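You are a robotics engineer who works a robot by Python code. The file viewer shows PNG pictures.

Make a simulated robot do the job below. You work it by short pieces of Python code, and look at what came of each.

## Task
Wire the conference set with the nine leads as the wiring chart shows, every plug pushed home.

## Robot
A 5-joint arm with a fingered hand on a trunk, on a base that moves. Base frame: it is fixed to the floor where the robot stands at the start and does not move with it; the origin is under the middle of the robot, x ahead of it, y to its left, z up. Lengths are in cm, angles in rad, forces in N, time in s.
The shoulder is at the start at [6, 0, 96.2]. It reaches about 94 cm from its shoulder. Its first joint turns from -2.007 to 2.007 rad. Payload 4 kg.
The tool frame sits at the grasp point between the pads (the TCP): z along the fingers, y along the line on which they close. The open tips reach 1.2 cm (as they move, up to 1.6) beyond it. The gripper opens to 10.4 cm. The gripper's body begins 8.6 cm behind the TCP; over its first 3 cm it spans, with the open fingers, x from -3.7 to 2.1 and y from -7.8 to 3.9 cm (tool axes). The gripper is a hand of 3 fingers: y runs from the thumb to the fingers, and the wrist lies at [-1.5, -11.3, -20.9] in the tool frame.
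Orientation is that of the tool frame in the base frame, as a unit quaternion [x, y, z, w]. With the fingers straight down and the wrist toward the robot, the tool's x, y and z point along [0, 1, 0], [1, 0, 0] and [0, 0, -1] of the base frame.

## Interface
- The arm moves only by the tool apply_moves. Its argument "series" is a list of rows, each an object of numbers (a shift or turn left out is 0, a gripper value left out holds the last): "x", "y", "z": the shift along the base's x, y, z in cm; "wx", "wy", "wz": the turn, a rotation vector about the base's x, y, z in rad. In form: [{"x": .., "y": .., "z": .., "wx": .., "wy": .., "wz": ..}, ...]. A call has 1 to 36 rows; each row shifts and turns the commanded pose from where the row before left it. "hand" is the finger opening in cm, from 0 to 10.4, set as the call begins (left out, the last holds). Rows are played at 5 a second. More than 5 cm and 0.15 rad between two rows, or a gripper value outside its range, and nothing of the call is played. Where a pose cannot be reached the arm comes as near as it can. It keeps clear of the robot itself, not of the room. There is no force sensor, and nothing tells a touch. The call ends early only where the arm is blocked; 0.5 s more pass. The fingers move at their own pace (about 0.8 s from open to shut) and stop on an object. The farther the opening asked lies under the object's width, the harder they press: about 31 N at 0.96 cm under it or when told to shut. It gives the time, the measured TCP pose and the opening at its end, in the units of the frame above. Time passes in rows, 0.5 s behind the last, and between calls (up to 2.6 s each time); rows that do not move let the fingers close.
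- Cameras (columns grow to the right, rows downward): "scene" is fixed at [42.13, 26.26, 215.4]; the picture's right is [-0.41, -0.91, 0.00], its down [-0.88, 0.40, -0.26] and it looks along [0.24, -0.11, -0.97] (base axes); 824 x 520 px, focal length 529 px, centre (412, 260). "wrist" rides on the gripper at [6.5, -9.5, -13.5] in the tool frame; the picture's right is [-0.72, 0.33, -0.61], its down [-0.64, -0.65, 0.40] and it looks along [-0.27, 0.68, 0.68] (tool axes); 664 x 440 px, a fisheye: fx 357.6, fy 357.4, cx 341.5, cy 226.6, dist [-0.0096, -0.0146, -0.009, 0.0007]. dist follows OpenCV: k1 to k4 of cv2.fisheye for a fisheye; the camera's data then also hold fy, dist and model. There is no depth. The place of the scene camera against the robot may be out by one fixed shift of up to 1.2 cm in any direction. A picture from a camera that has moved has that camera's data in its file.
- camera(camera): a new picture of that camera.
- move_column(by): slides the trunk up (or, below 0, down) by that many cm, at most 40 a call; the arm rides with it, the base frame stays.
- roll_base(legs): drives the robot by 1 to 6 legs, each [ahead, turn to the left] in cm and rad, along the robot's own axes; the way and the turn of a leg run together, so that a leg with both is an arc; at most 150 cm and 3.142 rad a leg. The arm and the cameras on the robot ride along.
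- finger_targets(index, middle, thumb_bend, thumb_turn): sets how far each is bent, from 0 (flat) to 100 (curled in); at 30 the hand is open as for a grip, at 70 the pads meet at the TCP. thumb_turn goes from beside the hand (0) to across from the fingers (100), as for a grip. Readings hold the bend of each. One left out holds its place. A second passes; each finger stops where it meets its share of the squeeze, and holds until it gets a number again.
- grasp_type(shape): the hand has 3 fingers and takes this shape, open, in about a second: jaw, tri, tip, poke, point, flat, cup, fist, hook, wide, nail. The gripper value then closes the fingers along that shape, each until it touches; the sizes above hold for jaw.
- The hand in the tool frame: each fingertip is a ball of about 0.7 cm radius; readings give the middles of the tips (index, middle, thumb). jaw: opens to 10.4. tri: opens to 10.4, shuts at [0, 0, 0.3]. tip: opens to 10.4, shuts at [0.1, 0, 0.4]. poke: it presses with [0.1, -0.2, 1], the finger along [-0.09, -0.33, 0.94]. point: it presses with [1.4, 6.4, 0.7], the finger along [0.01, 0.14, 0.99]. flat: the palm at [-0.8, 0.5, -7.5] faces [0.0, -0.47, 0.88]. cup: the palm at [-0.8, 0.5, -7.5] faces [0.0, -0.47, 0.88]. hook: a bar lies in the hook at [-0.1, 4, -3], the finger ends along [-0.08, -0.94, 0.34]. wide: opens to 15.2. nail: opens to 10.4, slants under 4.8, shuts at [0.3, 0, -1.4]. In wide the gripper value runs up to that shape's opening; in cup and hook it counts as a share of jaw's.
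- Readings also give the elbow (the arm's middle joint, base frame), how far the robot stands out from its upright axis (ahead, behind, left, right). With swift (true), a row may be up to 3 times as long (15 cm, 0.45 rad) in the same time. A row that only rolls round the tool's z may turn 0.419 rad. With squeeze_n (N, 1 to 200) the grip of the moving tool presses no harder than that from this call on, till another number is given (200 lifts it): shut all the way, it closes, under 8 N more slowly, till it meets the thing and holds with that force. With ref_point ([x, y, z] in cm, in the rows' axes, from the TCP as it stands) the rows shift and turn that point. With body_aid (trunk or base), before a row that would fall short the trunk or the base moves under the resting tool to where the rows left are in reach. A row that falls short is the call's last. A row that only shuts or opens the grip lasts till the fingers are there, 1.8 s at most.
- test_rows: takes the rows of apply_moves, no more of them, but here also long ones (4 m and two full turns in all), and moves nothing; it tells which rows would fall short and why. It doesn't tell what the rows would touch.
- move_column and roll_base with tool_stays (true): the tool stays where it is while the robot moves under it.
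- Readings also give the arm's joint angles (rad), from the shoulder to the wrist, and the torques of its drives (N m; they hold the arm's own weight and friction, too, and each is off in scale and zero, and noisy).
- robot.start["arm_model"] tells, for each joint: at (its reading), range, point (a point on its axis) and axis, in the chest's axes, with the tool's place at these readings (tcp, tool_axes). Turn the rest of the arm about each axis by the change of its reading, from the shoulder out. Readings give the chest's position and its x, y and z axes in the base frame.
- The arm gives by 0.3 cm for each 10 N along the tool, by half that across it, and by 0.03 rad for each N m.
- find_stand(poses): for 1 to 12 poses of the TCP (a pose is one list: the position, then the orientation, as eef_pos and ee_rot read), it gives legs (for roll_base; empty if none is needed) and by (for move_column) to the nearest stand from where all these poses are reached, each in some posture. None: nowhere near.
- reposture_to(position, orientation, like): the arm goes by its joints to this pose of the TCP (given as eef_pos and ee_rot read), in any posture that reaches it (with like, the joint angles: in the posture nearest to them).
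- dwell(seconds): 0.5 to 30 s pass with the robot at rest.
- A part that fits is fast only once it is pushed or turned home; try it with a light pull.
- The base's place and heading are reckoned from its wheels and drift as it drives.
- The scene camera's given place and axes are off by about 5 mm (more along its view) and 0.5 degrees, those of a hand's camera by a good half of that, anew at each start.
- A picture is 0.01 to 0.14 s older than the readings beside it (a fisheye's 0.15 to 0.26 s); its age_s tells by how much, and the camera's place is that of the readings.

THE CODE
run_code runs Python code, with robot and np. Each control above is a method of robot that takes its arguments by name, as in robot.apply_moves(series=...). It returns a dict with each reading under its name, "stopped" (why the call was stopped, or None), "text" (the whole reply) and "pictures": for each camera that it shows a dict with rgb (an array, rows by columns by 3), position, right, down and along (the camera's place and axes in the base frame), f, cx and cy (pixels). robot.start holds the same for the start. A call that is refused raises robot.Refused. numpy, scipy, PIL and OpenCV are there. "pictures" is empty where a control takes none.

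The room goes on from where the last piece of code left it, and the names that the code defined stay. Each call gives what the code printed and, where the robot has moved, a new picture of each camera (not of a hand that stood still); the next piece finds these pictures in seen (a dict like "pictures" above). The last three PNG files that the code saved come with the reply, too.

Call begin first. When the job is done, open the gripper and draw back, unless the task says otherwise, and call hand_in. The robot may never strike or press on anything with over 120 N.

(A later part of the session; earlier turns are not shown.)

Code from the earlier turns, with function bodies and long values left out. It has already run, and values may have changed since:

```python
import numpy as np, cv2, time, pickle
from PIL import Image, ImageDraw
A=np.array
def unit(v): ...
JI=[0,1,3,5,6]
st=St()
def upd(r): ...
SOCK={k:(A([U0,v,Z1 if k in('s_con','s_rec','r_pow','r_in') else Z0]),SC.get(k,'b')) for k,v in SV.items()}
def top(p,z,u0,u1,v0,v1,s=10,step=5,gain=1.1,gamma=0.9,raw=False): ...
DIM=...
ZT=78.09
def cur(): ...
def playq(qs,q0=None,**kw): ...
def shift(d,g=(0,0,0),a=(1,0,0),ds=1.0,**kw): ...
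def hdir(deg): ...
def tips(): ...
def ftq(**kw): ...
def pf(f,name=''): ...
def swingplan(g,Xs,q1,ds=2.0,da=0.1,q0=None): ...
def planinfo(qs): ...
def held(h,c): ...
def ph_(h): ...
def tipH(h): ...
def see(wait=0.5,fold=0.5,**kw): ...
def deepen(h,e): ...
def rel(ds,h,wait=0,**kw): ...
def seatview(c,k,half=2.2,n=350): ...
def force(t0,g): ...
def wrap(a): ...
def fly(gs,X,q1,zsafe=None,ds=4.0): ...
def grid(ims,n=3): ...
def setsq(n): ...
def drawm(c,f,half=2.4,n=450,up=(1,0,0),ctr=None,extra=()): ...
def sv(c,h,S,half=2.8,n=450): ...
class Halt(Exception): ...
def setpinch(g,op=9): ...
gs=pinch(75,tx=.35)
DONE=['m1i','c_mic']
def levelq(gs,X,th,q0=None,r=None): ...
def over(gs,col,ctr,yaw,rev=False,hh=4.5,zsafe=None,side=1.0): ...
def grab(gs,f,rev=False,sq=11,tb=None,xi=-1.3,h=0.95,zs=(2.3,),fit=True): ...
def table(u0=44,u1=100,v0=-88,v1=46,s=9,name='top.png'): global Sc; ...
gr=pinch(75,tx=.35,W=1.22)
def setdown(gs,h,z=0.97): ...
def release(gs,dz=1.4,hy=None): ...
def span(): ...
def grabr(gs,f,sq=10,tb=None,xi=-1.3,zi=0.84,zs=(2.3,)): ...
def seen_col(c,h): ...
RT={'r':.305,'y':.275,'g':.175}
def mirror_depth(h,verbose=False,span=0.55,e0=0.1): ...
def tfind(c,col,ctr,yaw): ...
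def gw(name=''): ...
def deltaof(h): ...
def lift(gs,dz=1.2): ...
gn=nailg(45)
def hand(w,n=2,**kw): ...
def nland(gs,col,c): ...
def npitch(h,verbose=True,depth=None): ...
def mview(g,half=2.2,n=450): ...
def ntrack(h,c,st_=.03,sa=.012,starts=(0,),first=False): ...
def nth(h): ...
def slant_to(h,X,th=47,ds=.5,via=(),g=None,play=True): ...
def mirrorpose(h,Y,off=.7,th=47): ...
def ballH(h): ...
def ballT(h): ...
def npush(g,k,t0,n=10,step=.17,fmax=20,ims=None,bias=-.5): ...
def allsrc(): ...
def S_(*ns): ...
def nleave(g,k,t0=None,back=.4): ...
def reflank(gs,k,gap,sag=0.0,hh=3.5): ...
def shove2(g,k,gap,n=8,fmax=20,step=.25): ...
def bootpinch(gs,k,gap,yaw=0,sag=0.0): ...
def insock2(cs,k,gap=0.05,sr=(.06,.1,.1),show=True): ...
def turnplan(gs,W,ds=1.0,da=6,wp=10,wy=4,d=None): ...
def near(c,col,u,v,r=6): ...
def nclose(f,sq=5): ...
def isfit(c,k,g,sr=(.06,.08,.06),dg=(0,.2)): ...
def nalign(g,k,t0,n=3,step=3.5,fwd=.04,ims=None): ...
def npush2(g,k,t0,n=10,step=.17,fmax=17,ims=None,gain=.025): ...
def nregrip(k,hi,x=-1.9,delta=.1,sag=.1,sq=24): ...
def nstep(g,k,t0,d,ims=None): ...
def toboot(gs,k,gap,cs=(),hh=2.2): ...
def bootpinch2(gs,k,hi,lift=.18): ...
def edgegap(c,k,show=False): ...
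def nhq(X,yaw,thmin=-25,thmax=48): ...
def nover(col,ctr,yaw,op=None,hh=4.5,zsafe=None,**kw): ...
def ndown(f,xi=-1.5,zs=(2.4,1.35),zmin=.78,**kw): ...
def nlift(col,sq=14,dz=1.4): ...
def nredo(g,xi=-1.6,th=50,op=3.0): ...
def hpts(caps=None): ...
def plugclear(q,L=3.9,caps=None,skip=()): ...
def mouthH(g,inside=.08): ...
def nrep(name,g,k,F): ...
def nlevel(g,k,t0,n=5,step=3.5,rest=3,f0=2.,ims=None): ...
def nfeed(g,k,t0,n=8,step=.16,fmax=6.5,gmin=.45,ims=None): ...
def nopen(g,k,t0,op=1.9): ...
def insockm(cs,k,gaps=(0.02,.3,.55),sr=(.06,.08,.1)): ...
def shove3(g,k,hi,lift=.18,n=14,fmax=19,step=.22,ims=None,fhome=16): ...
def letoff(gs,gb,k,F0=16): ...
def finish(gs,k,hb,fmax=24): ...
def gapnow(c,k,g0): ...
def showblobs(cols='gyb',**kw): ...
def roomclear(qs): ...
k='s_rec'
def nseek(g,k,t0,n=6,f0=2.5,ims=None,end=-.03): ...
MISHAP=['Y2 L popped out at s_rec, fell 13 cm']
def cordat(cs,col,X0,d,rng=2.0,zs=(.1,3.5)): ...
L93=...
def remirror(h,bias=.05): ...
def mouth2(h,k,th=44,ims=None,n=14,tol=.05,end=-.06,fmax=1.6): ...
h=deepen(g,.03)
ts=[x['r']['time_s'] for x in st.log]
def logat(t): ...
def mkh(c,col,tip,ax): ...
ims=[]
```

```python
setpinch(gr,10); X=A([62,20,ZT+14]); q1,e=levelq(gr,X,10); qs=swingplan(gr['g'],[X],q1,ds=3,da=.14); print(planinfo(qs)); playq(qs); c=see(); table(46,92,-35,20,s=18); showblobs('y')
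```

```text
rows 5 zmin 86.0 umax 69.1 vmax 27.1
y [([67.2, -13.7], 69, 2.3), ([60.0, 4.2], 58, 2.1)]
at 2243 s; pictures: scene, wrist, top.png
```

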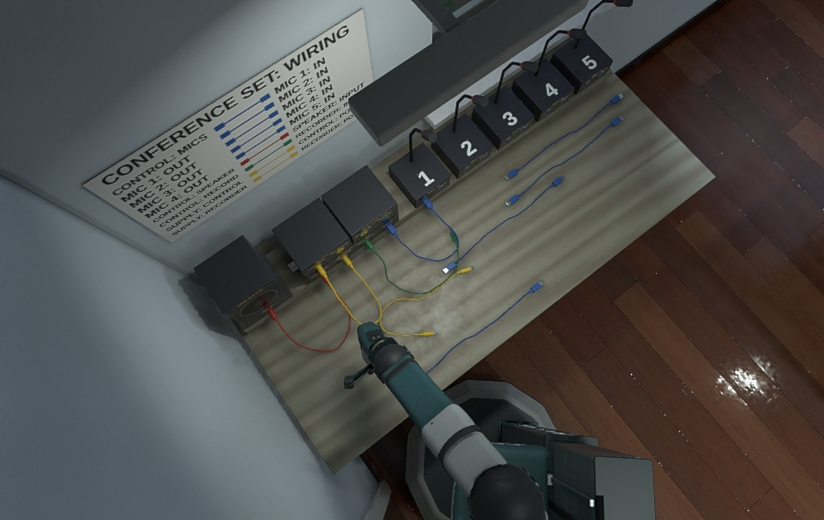

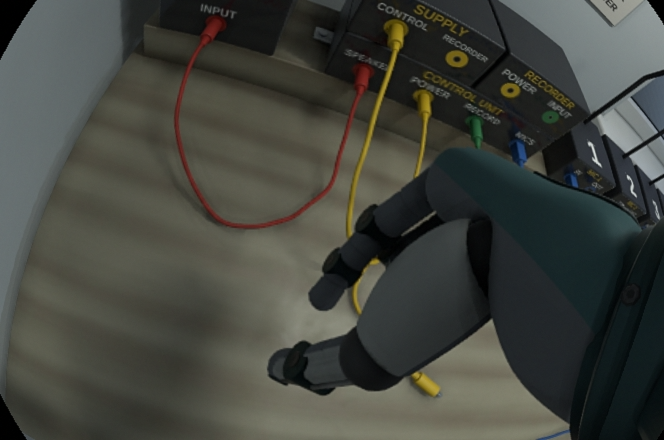

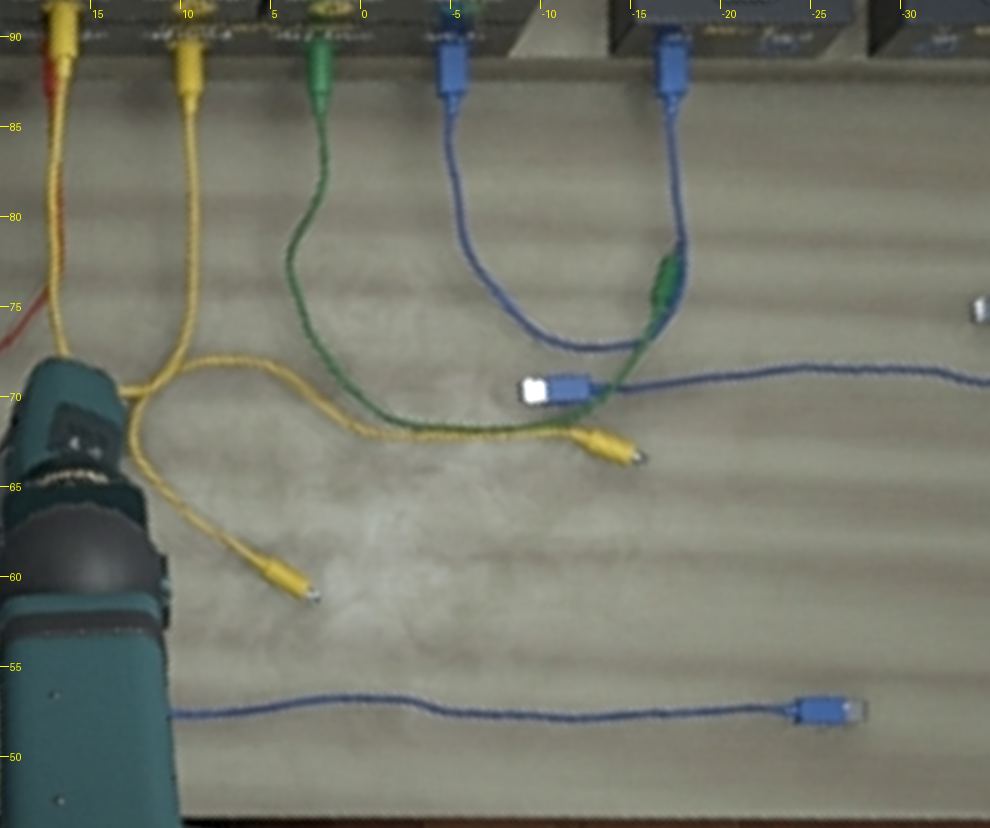

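```python
f=over(gr,'y',(67.2,-13.7),-111,zsafe=90); im1=drawm(f['c'],f)
if f['med']>.6: im1.save('halt.png'); raise Halt('fit')
h=grabr(gr,f,xi=-1.4,zi=.88); c=lift(gr,.5)
qs=turnplan(gr,[(61,-20,1.5,-110),(57,-25,1.5,-60),(58,-26,1.6,0),(62,-24,1.5,40),(65,-21,1.2,45)]); print(roomclear(qs))
playq(qs[:25]); c=see(); gw('half')
if span()<1.8: raise Halt('lost')
playq(qs[25:]); c=see(); gw('end'); print(setdown(gr,h,1.0)); release(gr); shift([0,0,4],g=gr['g'],a=gr['y']); c=see(); top(c,ZT+.6,52,76,-34,-4,s=22).save('top.png')
```

```text
over: q [1.411 0.835 1.461 1.255 2.923] lean -6.0 mismatch 4.0
 front [ 66.61  -15.162  78.701] ypr [-110.9   -0.1    0. ] n 1556 cost 0.22 sd [0.005 0.006 0.002] [0.  0.2 0.2]
down: yaw -111.9 mismatch 4.0 lean -6.0 I,T [[-1.28, -1.42, 0.5], [-1.53, 2.34, 0.79]] cost 0.34
  index height 0.84 F [-0.  -0.2 -0.1] [ 0.47 -0.39 -0.33]
  closed: heights [0.82 0.64] span 2.44 F [-0.3 -0.7 -2.5]
  held: tip [ 3.231 -1.865 -0.467] axis [ 0.988 -0.119 -0.104] theta -9.6 side 22.0 ypr [-104.3    2.7   -0.1] cost 0.28 I,M,T [[-1.95, -1.29, -0.2], [-2.84, -2.18, 5.38], [-1.99, 1.14, -0.37]]
lifted width 0.85 bend [75.0, 100.0, 69.0, 99.0] [ 0.59 -0.43 -0.41] [ 0.44 -2.53  0.48] span 2.29
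[([61.0, -20.0, 1.5, -110.0], 'pitch -2 tilt -4 z 1.50'), ([57.0, -25.0, 1.5, -60.0], 'pitch -0 tilt -22 z 1.64'), ([58.0, -26.0, 1.6, 0.0], 'pitch 5 tilt -24 z 1.72'), ([62.0, -24.0, 1.5, 40.0], 'pitch 7 tilt -4 z 1.50'), ([65.0, -21.0, 1.2, 45.0], 'pitch 7 tilt -4 z 1.20')] rows 40 zmin 77.2 umax 74.6 vmax -8.6
14.9
half width 0.81 bend [75.0, 100.0, 69.0, 98.0] [ 0.59 -0.43 -0.41] [ 0.44 -2.53  0.48] span 2.29
end width 0.74 bend [75.0, 100.0, 68.0, 100.0] [ 0.43 -0.3  -0.31] [ 0.08 -2.37  0.6 ] span 2.29
[-0.624  0.398 -2.558]
at 2281 s; pictures: scene, wrist, top.png
```

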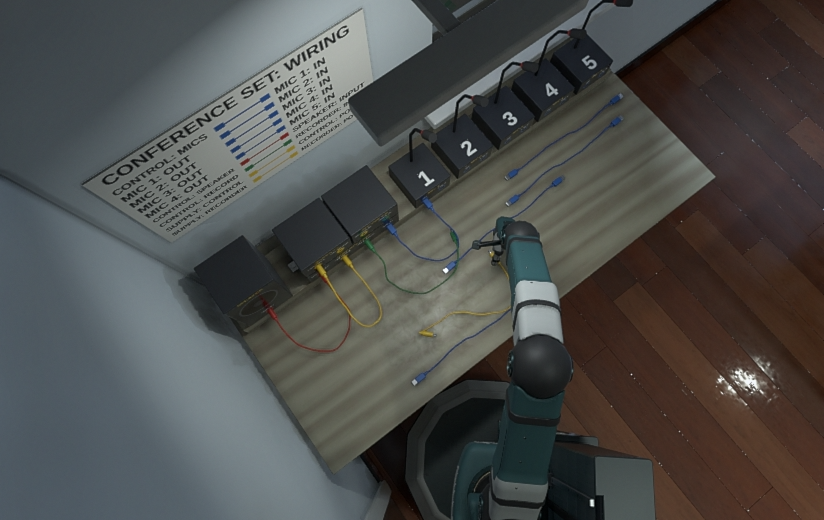

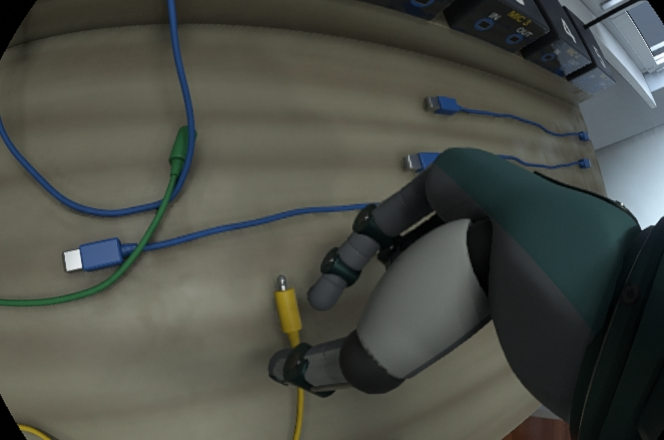

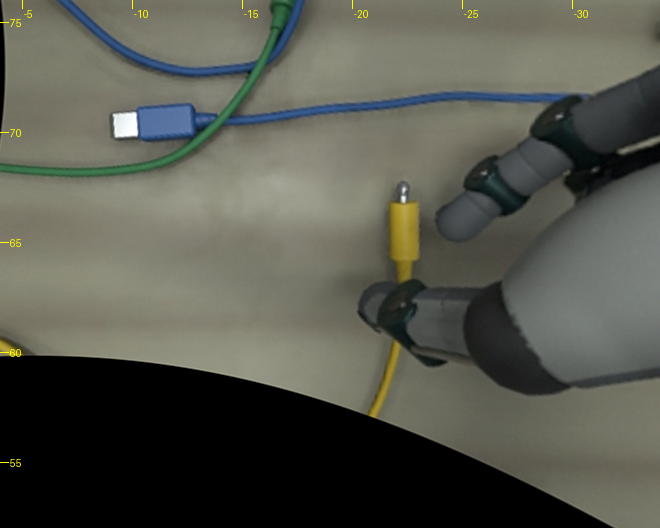

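```python
L93+='''
def mouth3(h,k,th=46,via=(),ims=None,n=14,tol=.055,end=-.05,fmax=1.6,bias=.04,dz=.01,ds=1.5):
    """steer the ball into the mouth, its height taken from the reflection at the socket"""
    S=SOCK[k][0]+A([0,0,dz]); r=RT[h['col']]; qs=slant_to(h,S-[r+1.2,0,0],th,ds,via,g=ballH(h),play=False); print(planinfo(qs),roomclear(qs)); playq(qs); c=see()
    g=ntrack(h,c,starts=(0,-7),st_=.08,sa=.03)
    if st.r['grip_width']<.2 or seen_col(c,g)<.5: drawm(c,g).save('halt.png'); raise Halt('lost')
    t0=None; nm=0; w0=st.r['grip_width']; F=np.zeros(3)
    for j in range(n):
        d=S-ballT(g); lat=np.linalg.norm(d[1:])
        if d[0]<end+.04: break
        if d[0]>r+.4: s=d[0]-r-.22
        elif d[0]>r-.08: s=(d[0]-r+.02 if d[0]>r+.12 else .12) if (lat<tol and nm>=2) or j>7 else np.clip(d[0]-r-.1,-.03,.1)
        else: s=.11
        rel([[s,*np.clip(d[1:]*(.9 if d[0]>r+.4 else .65 if d[0]>r-.08 else .4),-.4,.4)]],g); c=see(); t0=tq() if t0 is None or d[0]>r+.4 else t0
        g=ntrack(g,c,st_=.04); e,con=mirror_depth(g,False,span=.55 if nm==0 else .3,e0=.1 if nm==0 else -bias); F=force(t0,ballH(g))
        if con>=(14 if h['col']=='y' else 5): g=deepen(g,(e+bias)*(1 if nm==0 else .6)); g['tx']=.35; nm+=1
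        print('  ball-S',np.round(ballT(g)-S,2),'e %.2f con %.0f'%(e,con),'th %.1f'%nth(g),'w',st.r['grip_width'],'F',np.round(F,1),'cost %.2f'%g['med'],'rings',len(c['rings']))
        if ims is not None: ims.append(sv(c,g,S,half=1.8,n=300))
        if len(c['rings'])<2 and d[0]>r: raise Halt('no rings')
        if d[0]<r+.2 and (F[0]>fmax or np.linalg.norm(F[1:])>1.8 or st.r['grip_width']<w0-.1): print('  resistance'); break
    return g,t0
def nlift(col,sq=20,dz=1.6):
    hand(0,4,squeeze_n=sq); gw('tight'); shift([0,0,dz],g=gn['g'],a=gn['y'],ds=.5); c=see(); gw('up')
    if span()<1.9: raise Halt('lost')
    h=nland(gn,col,c); h=npitch(h,False); ph_(h); print('theta %.1f delta %.2f'%(nth(h),deltaof(h))); return h
'''
open('lib93.py','w').write(L93); exec(L93)
f=nover('y',(65.5,-22.3),2,thmin=50,thmax=50); f=ndown(f,xi=-1.6,thmin=50,thmax=50); g=nclose(f); h=nlift('y',18); drawm(h['c'],h).save('fit.png')
```

```text
nover: q [ 1.625  0.778  2.155 -0.823  1.103] lean 50.0 mismatch -0.8
 front [ 66.875 -21.935  78.7  ] ypr [52.3 -0.  -0. ] n 211 cost 0.58 sd [0.015 0.018 0.002] [0.  0.2 0.8]
down: yaw -2.0 mismatch 2.2 lean 50.0 I,T [[-1.78, -2.72, 0.78], [-2.02, 1.4, 0.84]] cost 0.44
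Traceback (most recent call last):
  File "code358", line 29, in <module>
    f=nover('y',(65.5,-22.3),2,thmin=50,thmax=50); f=ndown(f,xi=-1.6,thmin=50,thmax=50); g=nclose(f); h=nlift('y',18); drawm(h['c'],h).save('fit.png')
                                                     ~~~~~^^^^^^^^^^^^^^^^^^^^^^^^^^^^^
Halt: down
at 2291 s; pictures: scene, wrist, halt.png
```

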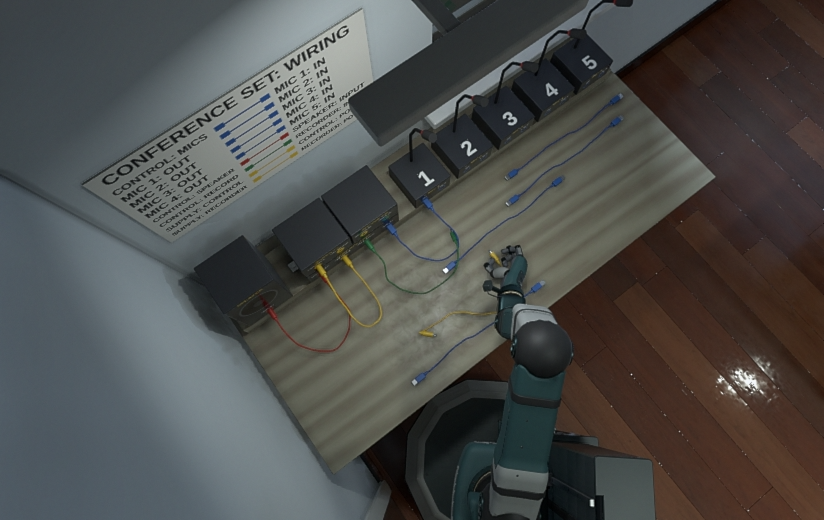

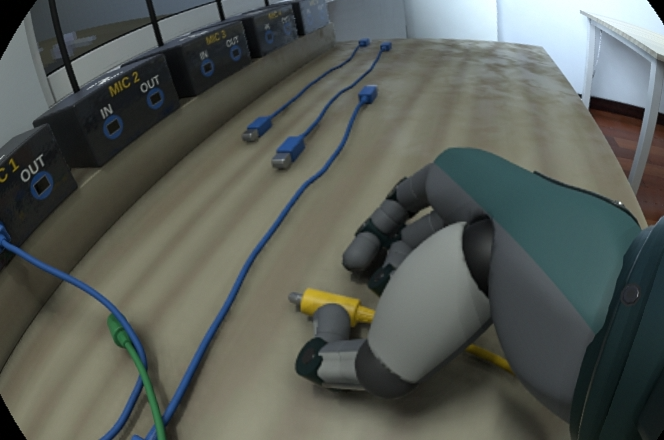

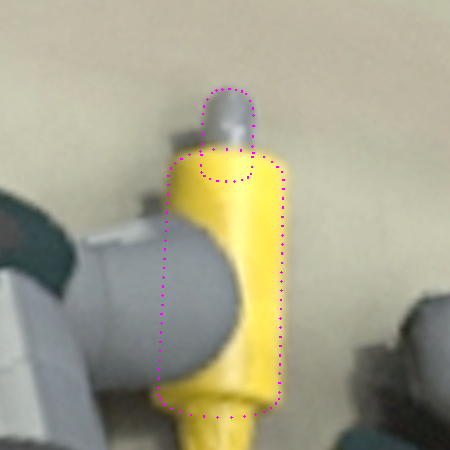

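```python
L93+=AS_src if False else ''
L93+='''
def nover(col,ctr,yaw,op=None,hh=4.0,zsafe=None,**kw):
    X=np.r_[A(ctr,float)[:2],ZT+hh]; q1,e,th,y2=nhq(X,yaw,**kw); mm=wrap(y2-yaw); print('nover: q',q1[JI],'lean %.1f mismatch %.1f'%(th,mm))
    if e>0.05: raise Halt('no pick pose')
    P,R=cur()
    if (P+R@gn['g'])[2]<ZT+4: shift([0,0,ZT+5-(P+R@gn['g'])[2]],g=gn['g'],a=gn['y'])
    setsq(200); upd(robot.grasp_type(shape='nail')); hand(op or 2.4+max(0,abs(mm)-12)*.04,3)
    fly(gn,X-hdir(y2-90)*1.3-hdir(y2)*1.5,q1,zsafe); c=see(); f=tfind(c,col,ctr,yaw); pf(f)
    if abs(wrap(f['yaw']-yaw))>20 or f['med']>.7: drawm(c,f).save('halt.png'); raise Halt('fit')
    return f
'''
open('lib93.py','w').write(L93); exec(L93)
c=see(); f=tfind(c,'y',(65.5,-22.3),0); pf(f); f=ndown(f,xi=-1.6,zs=(1.35,),thmin=50,thmax=50); g=nclose(f); h=nlift('y',18); drawm(h['c'],h).save('fit.png')
```

```text
front [ 66.964 -22.324  78.701] ypr [-1.8  0.3 -0. ] n 1329 cost 0.42 sd [0.004 0.005 0.002] [0.  0.2 0.2]
down: yaw -1.3 mismatch 2.3 lean 50.0 I,T [[-1.52, -2.17, 0.64], [-1.72, 1.95, 0.74]] cost 0.42
  heights [0.98 1.08] F [ 0.5  0.9 -1. ]
  heights [0.94 1.04] F [ 0.5  1.2 -1.1]
  heights [0.78 0.88] F [ 0.7 -0.1 -0.7]
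  heights [0.75 0.85] F [-0.8  0.2 -0.4]
closed width 0.82 bend [74.0, 97.0, 50.0, 100.0] [ 0.31  0.97 -1.32] [ 0.28 -1.25 -1.52] span 2.23
  plug yaw -5.6 hand 0.8 I,T [[-1.61, -0.97, 0.2], [-2.03, 1.22, 0.33]] cost 0.41 F [-0.6  0.3 -0.3]
tight width 0.63 bend [74.0, 100.0, 50.0, 100.0] [ 0.42  1.12 -1.24] [ 0.19 -1.29 -1.55] span 2.44
up width 0.57 bend [74.0, 100.0, 50.0, 100.0] [ 0.45  0.95 -1.27] [ 0.2  -1.3  -1.58] span 2.28
  held: tip [ 2.076 -0.241  0.536] axis [ 0.72  -0.042  0.693] theta 42.3 side 38.4 ypr [ 3.1  6.3 -0.2] cost 0.39 I,M,T [[-1.52, -1.09, 0.17], [-5.56, 0.26, 2.48], [-1.82, 1.18, 0.23]]
  held: tip [ 2.057 -0.226  0.543] axis [ 0.71  -0.031  0.703] theta 43.5 side 38.0 ypr [ 2.5  5.5 -0.1] cost 0.39 I,M,T [[-1.5, -1.1, 0.15], [-5.59, 0.2, 2.41], [-1.83, 1.16, 0.21]]
theta 44.7 delta 0.18
at 2304 s; pictures: scene, wrist, fit.png
```

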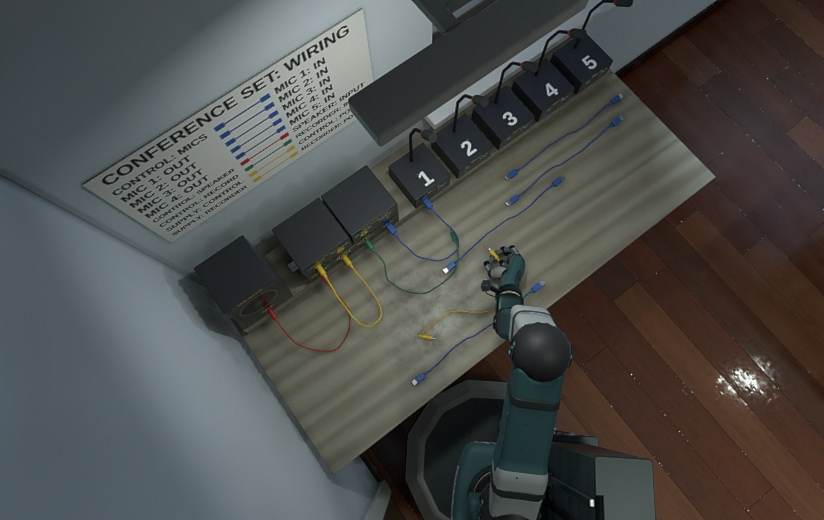

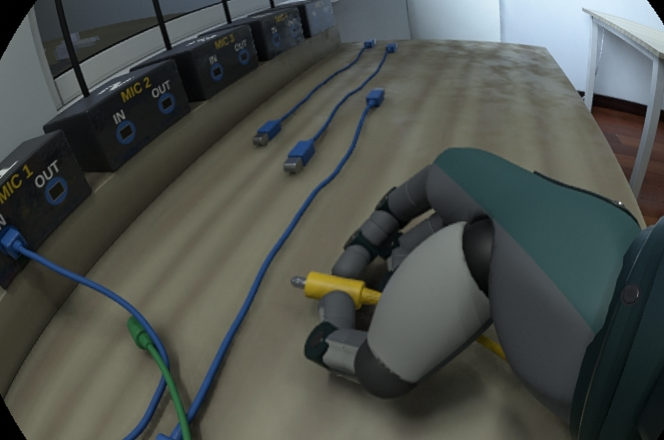

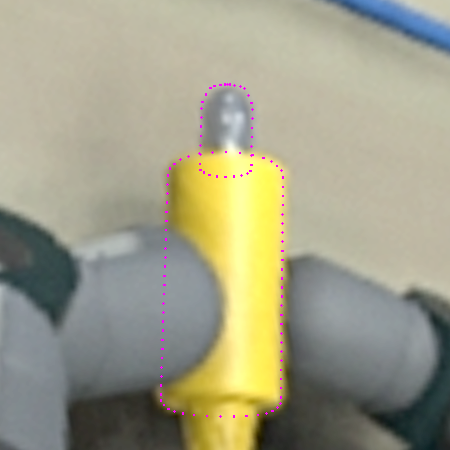

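```python
L93+='''
def enter(h,k,via,th=46,gmin=.5):
    ims=[]; g,t0=mouth3(h,k,th=th,via=via,ims=ims); st.last=(g,t0); S=SOCK[k][0]; F=force(t0,mouthH(g)); nrep('mouth',g,k,F)
    if (ballT(g)-S)[0]<-.13 or st.r['grip_width']<.25: grid(ims[-8:],4).save('push.png'); raise Halt('on the rim?')
    g=nlevel(g,k,t0,ims=ims,n=7); st.last=(g,t0)
    if st.r['grip_width']<.2: grid(ims[-8:],4).save('push.png'); raise Halt('lost')
    g=nfeed(g,k,t0,ims=ims,n=8,gmin=gmin,step=.14); st.last=(g,t0); grid(ims[-12:],4).save('push.png'); return g,t0
'''
open('lib93.py','w').write(L93); exec(L93)
h=deepen(h,.25); h['tx']=.35
g,t0=enter(h,k,[[68,-16,86],[73,-2,92],[81,9,92.3]],th=47)
```

```text
rows 29 zmin 78.3 umax 85.5 vmax 15.0 6.6
  ball-S [-0.49 -0.05  0.01] e 0.02 con 32 th 41.8 w 0.63 F [ 0.  0. -0.] cost 0.45 rings 5
  ball-S [-0.43  0.04 -0.01] e -0.05 con 32 th 42.2 w 0.63 F [ 0.1 -0.1 -0.1] cost 0.47 rings 5
  ball-S [-0.28 -0.08  0.12] e -0.02 con 31 th 40.0 w 0.63 F [ 0.3 -0.   0. ] cost 0.46 rings 5
  ball-S [-0.28 -0.01  0.12] e 0.07 con 34 th 37.4 w 0.63 F [-0.  -0.  -0.1] cost 0.51 rings 5
  ball-S [-0.28 -0.02  0.11] e 0.11 con 0 th 35.7 w 0.61 F [ 0.   0.  -0.1] cost 0.48 rings 5
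  ball-S [-0.32  0.05 -0.03] e 0.16 con 34 th 36.0 w 0.61 F [ 0.2 -0.1 -0.2] cost 0.54 rings 5
  ball-S [-0.37 -0.01 -0.14] e -0.05 con 34 th 38.3 w 0.61 F [ 0.1  0.1 -0.1] cost 0.50 rings 5
  ball-S [-0.39  0.05 -0.11] e -0.14 con 33 th 41.2 w 0.61 F [ 0.4 -0.2 -0.2] cost 0.48 rings 5
  ball-S [-0.33  0.12  0.  ] e -0.03 con 32 th 40.7 w 0.61 F [ 0.1 -0.1 -0.2] cost 0.51 rings 5
  ball-S [-0.17 -0.   -0.03] e -0.06 con 0 th 40.9 w 0.6 F [0.5 0.1 0.1] cost 0.44 rings 5
  ball-S [-0.11  0.01 -0.09] e -0.04 con 0 th 43.3 w 0.61 F [ 1.5 -1.  -0.5] cost 0.40 rings 5
  ball-S [-0.04 -0.   -0.04] e -0.06 con 0 th 42.3 w 0.58 F [ 1.5 -0.9  0.3] cost 0.32 rings 5
  ball-S [ 0.02 -0.   -0.01] e -0.12 con 0 th 41.9 w 0.58 F [ 3.1 -0.6  0.6] cost 0.38 rings 5
  resistance
  mouth gap 0.66 at mouth [-0.  0.] ypr [0.3 7.4] th 41.9 pinch x -1.77 w 0.58 F [ 3.1 -0.6  0.6] cost 0.38 rings 5
  level gap 0.64 at mouth [-0.    0.05] ypr [0.4 4.6] th 41.8 pinch x -1.77 w 0.58 F [ 2.3 -1.1  0.3] cost 0.33 rings 4
  level gap 0.63 at mouth [ 0.02 -0.02] ypr [0.1 1.8] th 42.5 pinch x -1.77 w 0.58 F [ 3.4 -0.6  0.5] cost 0.36 rings 4
  feed gap 0.60 at mouth [ 0.02 -0.07] ypr [0.7 0.8] th 43.6 pinch x -1.77 w 0.58 F [ 4.2 -1.1  0.4] cost 0.37 rings 4
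  feed gap 0.52 at mouth [-0.    0.05] ypr [-1.   4.9] th 39.6 pinch x -1.73 w 0.58 F [ 5.2 -0.8  0.3] cost 0.50 rings 4
  feed gap 0.46 at mouth [ 0.   -0.01] ypr [-1.4  4.6] th 39.4 pinch x -1.65 w 0.59 F [ 7.  -0.4  0.4] cost 0.38 rings 4
at 2329 s; pictures: scene, wrist, push.png
```

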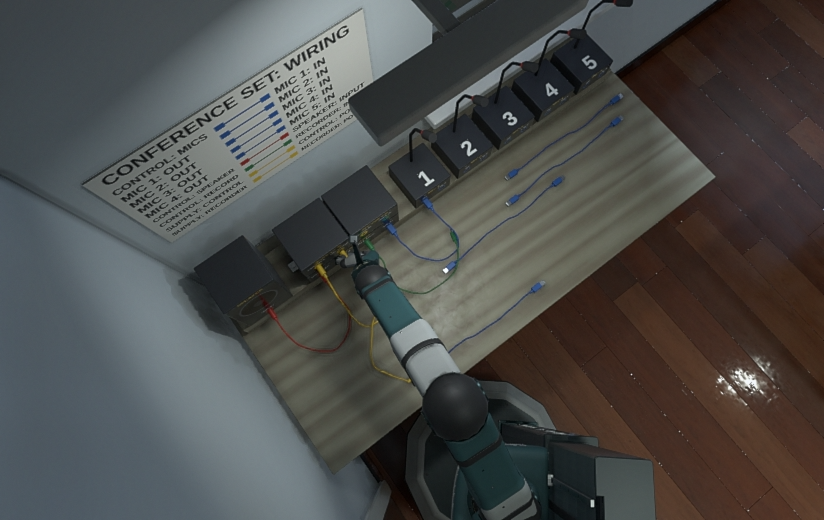

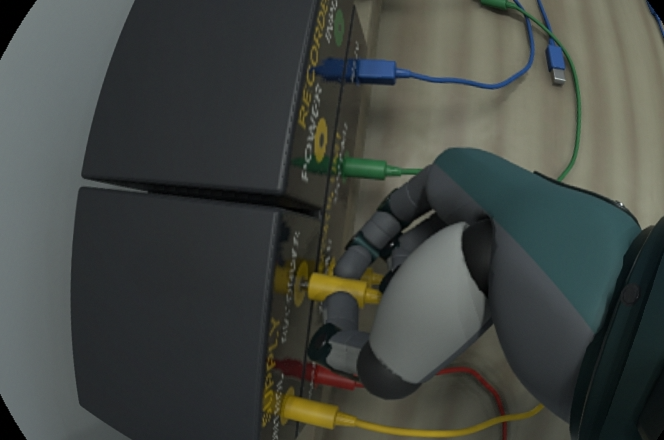

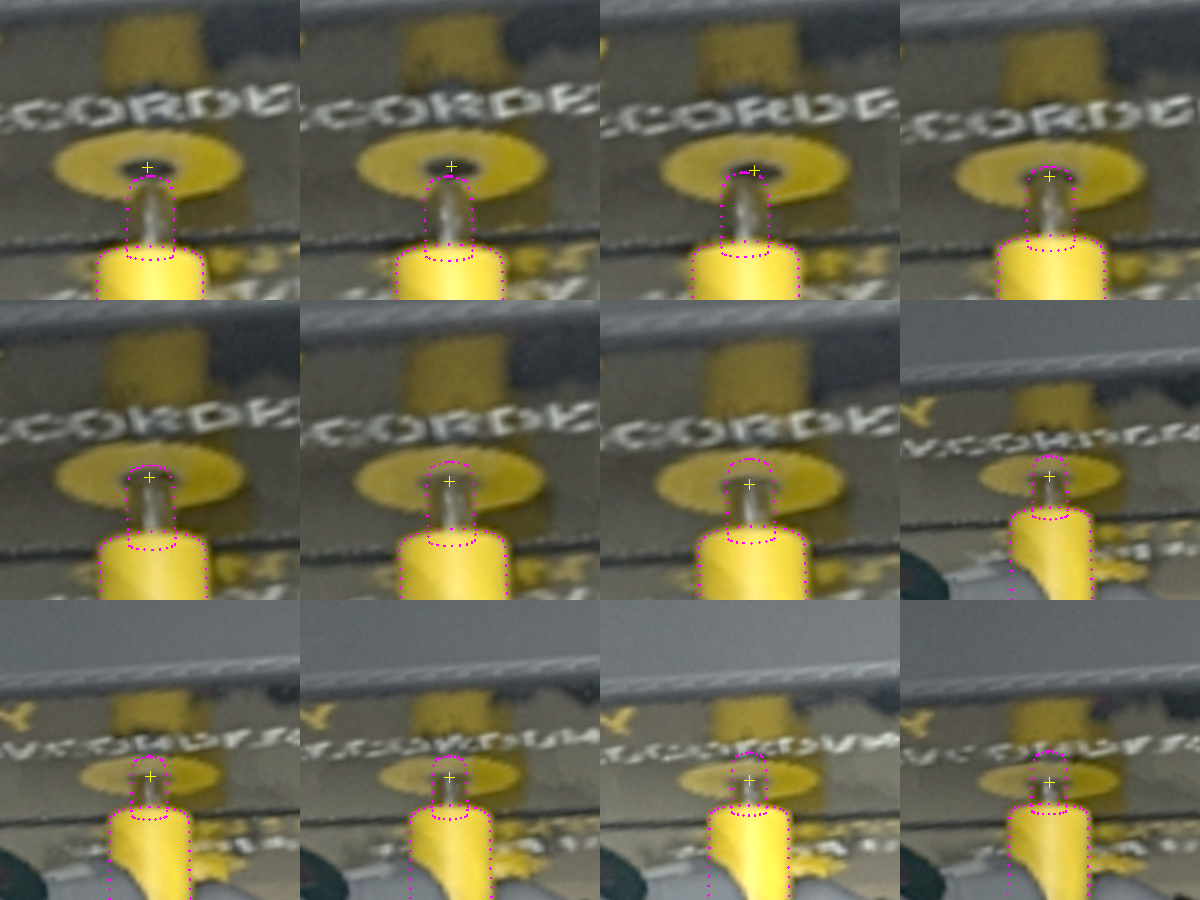

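```python
g=nfeed(g,k,t0,n=4,gmin=.15,step=.15,fmax=10)
L93+='''
def second(g,k,t0):
    hf=nopen(g,k,t0); c1=hf['c']; im1=sv(c1,hf,SOCK[k][0],half=4,n=450)
    if hf['med']>.75 or hf['gap']>.9 or seen_col(c1,hf)<.4: im1.save('halt.png'); raise Halt('in socket?')
    hb=toboot(gr,k,max(hf['gap'],0),[c1]); grid([im1,sv(hb['c'],hb,SOCK[k][0],half=4,n=450)],2).save('fit.png'); return hb
'''
open('lib93.py','w').write(L93); exec(L93)
hb=second(g,k,t0)
```

```text
feed gap 0.39 at mouth [-0.    0.07] ypr [-1.3  6.8] th 37.9 pinch x -1.60 w 0.6 F [ 7.3 -0.9  0.4] cost 0.43 rings 3
  feed gap 0.38 at mouth [-0.01  0.11] ypr [-2.2  7.2] th 36.9 pinch x -1.60 w 0.58 F [9.1 0.1 1.2] cost 0.43 rings 3
  feed gap 0.20 at mouth [0.   0.03] ypr [-2.9  6.8] th 36.7 pinch x -1.51 w 0.58 F [8.  0.5 0.9] cost 0.36 rings 1
  feed gap 0.03 at mouth [-0.    0.02] ypr [-2.7  6.8] th 36.9 pinch x -1.51 w 0.58 F [ 7.9 -0.3  0.6] cost 0.30 rings 1
  unloaded [-0.4 -1.2  0.1]
free gap 0.17 ypr [-2.5  1.3  0. ] cost 0.23 I,T [[-4.12, -2.08, 1.66], [-4.15, 0.4, 4.1]] 
s_rec gap 0.167 [-2.5  2.9  0.1] [-0.17  0.01  0.07] cost 0.35
  rear-S [-2.76  0.12 -0.06]
at 2347 s; pictures: scene, wrist, fit.png
```

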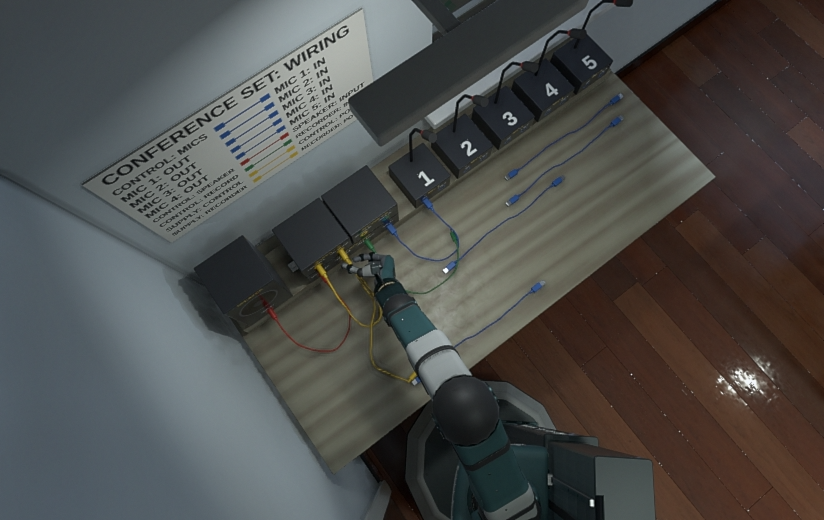

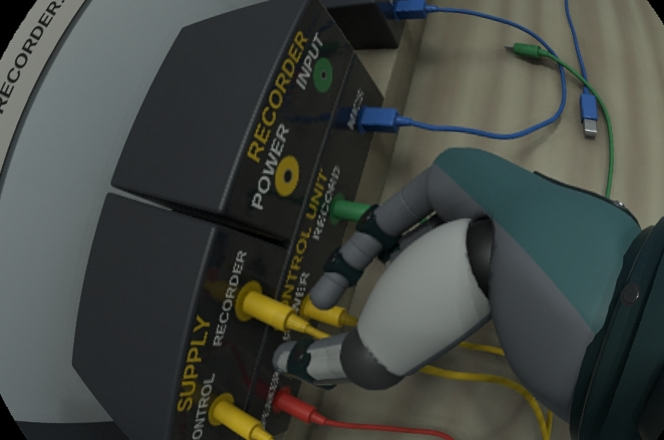

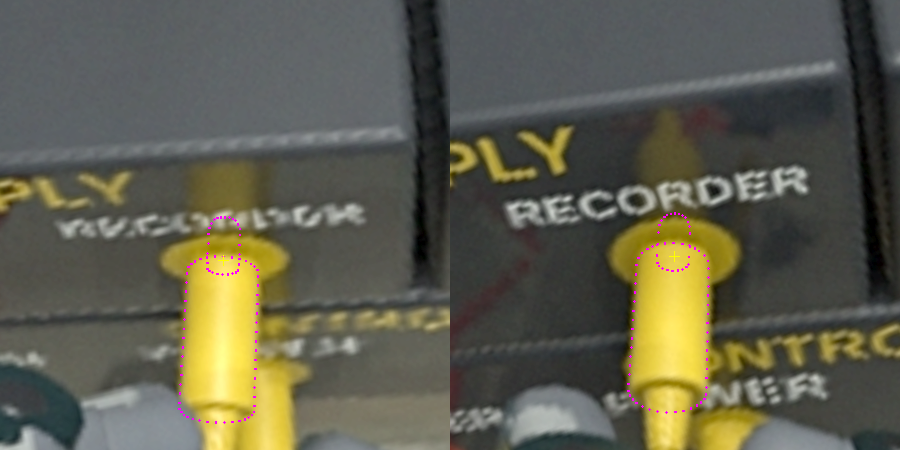

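```python
L93+='''
def finish(gs,k,hb,fmax=24,fhome=19):
    gb=bootpinch2(gs,k,hb); ims=[]; gap,F=shove3(gb,k,hb,ims=ims,fmax=fmax,fhome=fhome); c=letoff(gs,gb,k,F[0]); grid(ims[-3:]+[seatview(c,k,2.8,300)],4).save('push.png'); return c
'''
open('lib93.py','w').write(L93); exec(L93)
c=finish(gr,k,hb)
X=A([68,-22,ZT+18]); q1,e=levelq(gr,X,20); qs=swingplan(gr['g'],[A([76,6,98.]),X],q1,ds=3,da=.14); print(planinfo(qs),roomclear(qs)); playq(qs); c=see(); table(46,92,-20,30,s=18); showblobs('y')
```

```text
boot span 1.69
  push gap 0.11 edge 0.10 [0.9 4.1] F [ 1.  -0.2  1.3] mid [-3.75  0.03 -0.24] span 1.57 cost 0.34 rings 6
  push gap 0.05 edge 0.04 [2.4 1.9] F [1.9 0.2 1.6] mid [-3.73 -0.07 -0.02] span 1.57 cost 0.37 rings 6
  push gap 0.13 edge 0.06 [2.1 1.3] F [5.1 0.6 1.5] mid [-3.62 -0.09  0.06] span 1.58 cost 0.40 rings 6
  push gap 0.14 edge 0.04 [1.4 1. ] F [6.9 0.5 1.2] mid [-3.58 -0.03 -0.  ] span 1.53 cost 0.40 rings 6
  push gap 0.12 edge 0.04 [0.9 1. ] F [8.6 0.9 0.8] mid [-3.35  0.03 -0.05] span 1.72 cost 0.37 rings 6
  push gap 0.10 edge 0.00 [1.5 0.5] F [13.3  0.9  2.1] mid [-3.35  0.01 -0.04] span 1.78 cost 0.38 rings 6
  push gap 0.09 edge 0.00 [1.5 0.1] F [16.   1.4  2.2] mid [-3.33 -0.01 -0.07] span 1.72 cost 0.36 rings 6
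  push gap 0.16 edge -0.04 [ 1.7 -1.4] F [19.2  0.4  1.5] mid [-3.32 -0.04  0.01] span 1.82 cost 0.43 rings 6
s_rec gaps [(np.float64(0.0), np.float64(0.46)), (np.float64(0.02), np.float64(0.44)), (np.float64(0.44), np.float64(0.88))] ypr [0.6 0.7]
edge gap 0.00
rows 13 zmin 93.7 umax 80.8 vmax 12.1 11.5
y [([53.9, 13.4], 102, 0.8)]
at 2367 s; pictures: scene, wrist, push.png, top.png
```

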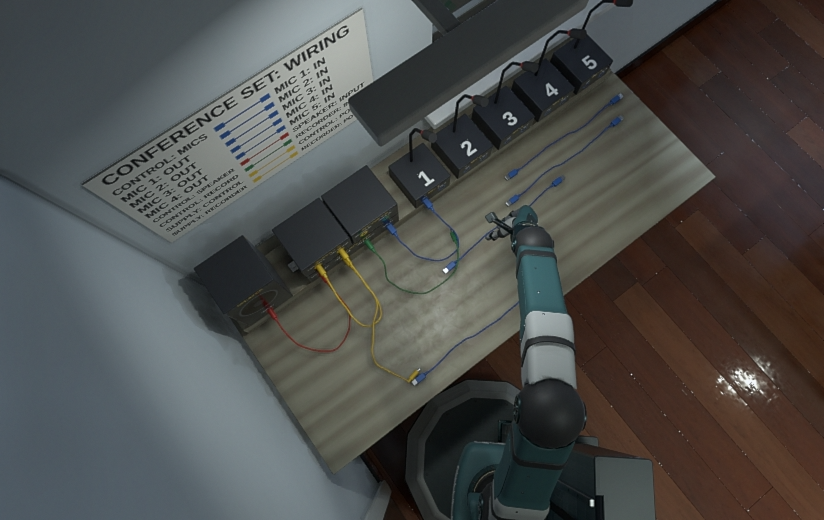

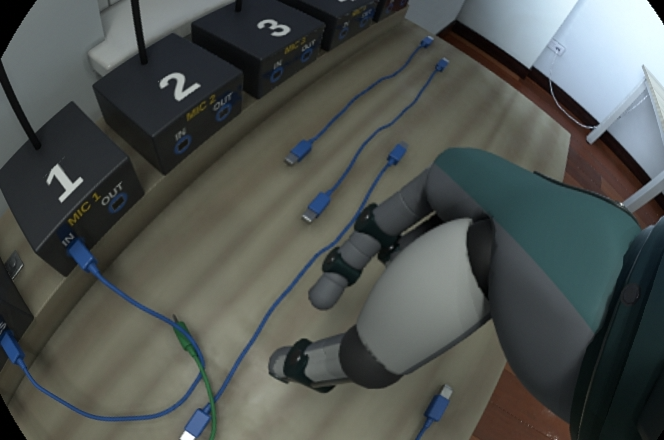

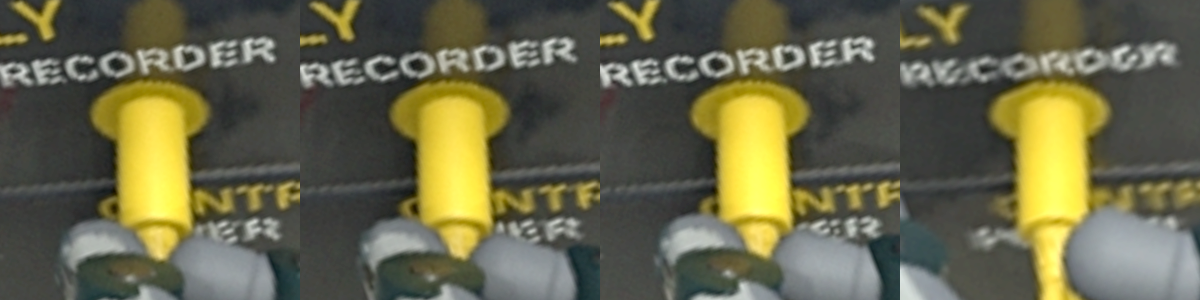

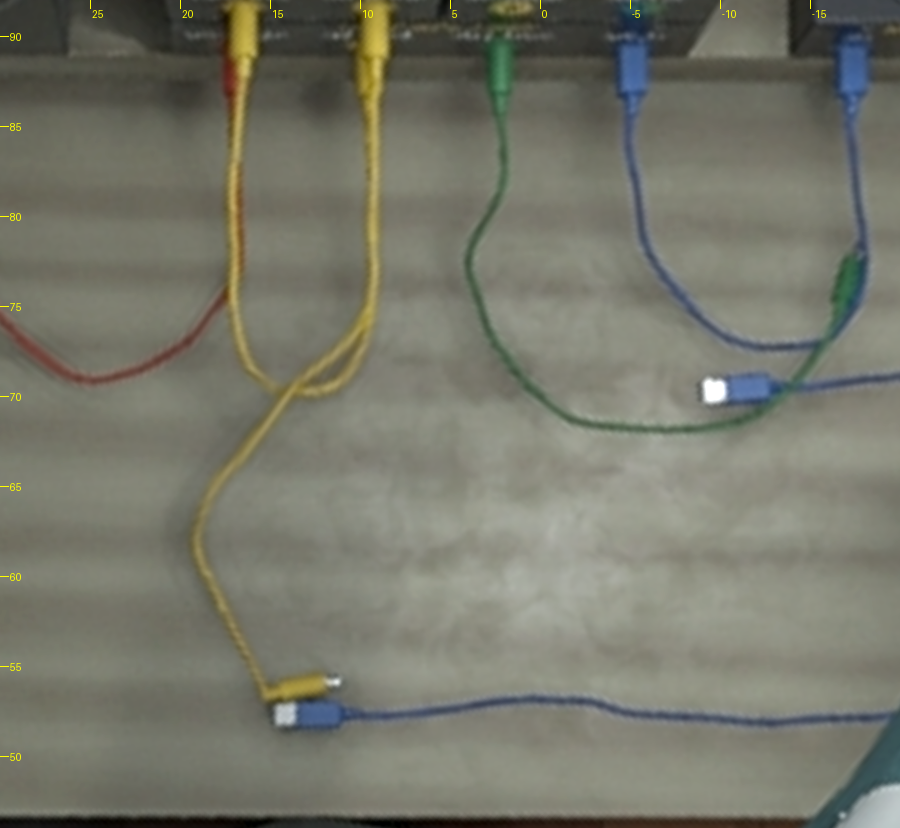

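```python
DONE.append('s_rec'); setpinch(gs,10); f=over(gs,'b',(52.5,-25.6),-90,rev=True); im1=drawm(f['c'],f)
if f['med']>.6: im1.save('halt.png'); raise Halt('fit')
h=grab(gs,f,rev=True,sq=10,h=1.0); grid([im1,drawm(h['c'],h)],2).save('fit.png'); gw()
```

```text
over: q [ 1.719  0.557  2.113 -0.191 -0.925] lean -30.4 mismatch 0.0
 front [ 52.455 -27.105  78.695] ypr [-89.5   0.2   0. ] n 1972 cost 0.23 sd [0.006 0.008 0.002] [0.2 0.2 0.3]
down: yaw -89.7 mismatch 0.0 lean -31.4 I,T [[-1.27, 1.62, 0.42], [-1.44, -2.25, 0.57]] F [-0.3  0.4  0.5] cost 0.33
  held: tip [-1.659 -1.826  1.926] axis [-0.807 -0.01   0.59 ] theta 33.1 side -31.5 ypr [-99.7  -4.8  -3.1] cost 0.30 I,M,T [[-1.83, 1.65, 0.35], [-3.89, 1.82, 5.56], [-0.96, -0.71, 0.31]]
 width 1.0 bend [74.0, 100.0, 61.0, 100.0] [ 0.54 -0.2  -0.36] [ 0.05 -2.55  0.41] span 2.52
at 2380 s; pictures: scene, wrist, fit.png
```

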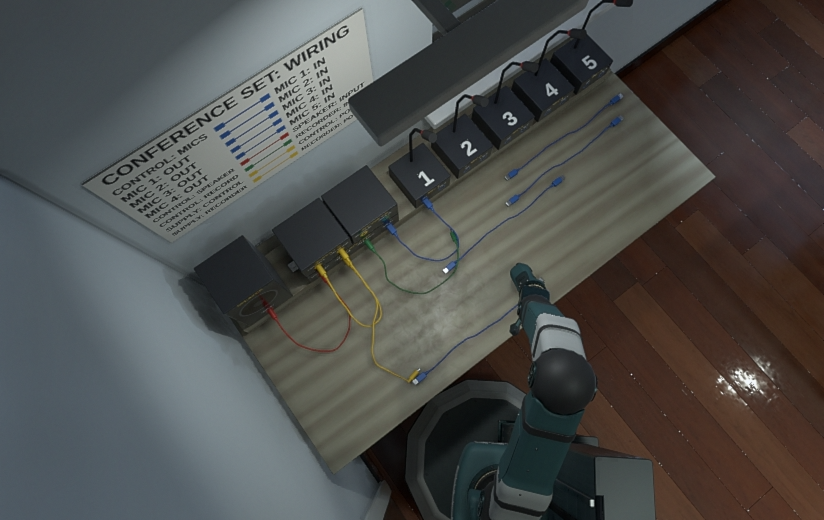

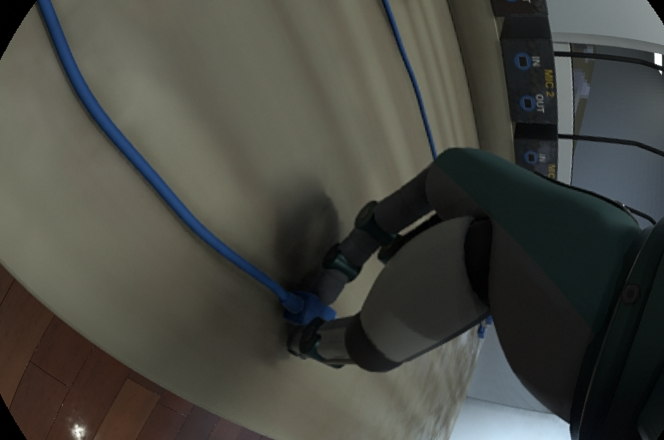

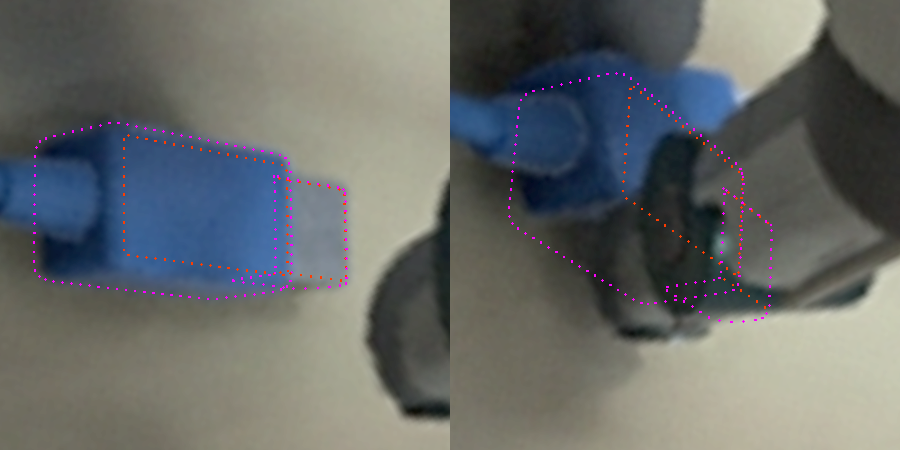

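```python
c=lift(gs,.3); qs=turnplan(gs,[(53.5,-42,1.3,85)],ds=1.5); playq(qs); c=see(); gw(); print(setdown(gs,h,1.05)); release(gs); shift([0,0,4],g=gs['g'],a=gs['y']); c=see(); f=tfind(c,'b',(53.5,-42),-92); pf(f); drawm(c,f).save('fit.png'); table(46,92,-50,30,s=13); showblobs('yb')
```

```text
lifted width 1.0 bend [74.0, 100.0, 61.0, 100.0] [ 0.57 -0.11 -0.33] [ 0.17 -2.53  0.48] span 2.58
[([53.5, -42.0, 1.3, 85.0], 'pitch -0 tilt -3 z 1.30')] rows 11 zmin 77.8 umax 61.7 vmax -11.9
 width 1.0 bend [74.0, 100.0, 61.0, 100.0] [ 0.57 -0.11 -0.33] [ 0.17 -2.53  0.48] span 2.58
[-0.585  1.488  0.713]
 front [ 53.19  -43.341  78.695] ypr [-91.9  -0.1  -0. ] n 1751 cost 0.18 sd [0.007 0.01  0.002] [0.2 0.2 0.2]
y [([53.7, 13.5], 101, 1.8)]
b [([80.8, -41.4], 90, 2.8), ([80.7, -79.2], 92, 2.2), ([75.4, -74.6], 92, 2.7), ([74.8, -36.8], 92, 2.9), ([71.6, -49.4], 92, 3.1), ([70.4, -11.7], 93, 2.3), ([52.3, -4.0], 90, 2.4)]
at 2392 s; pictures: scene, wrist, fit.png, top.png
```

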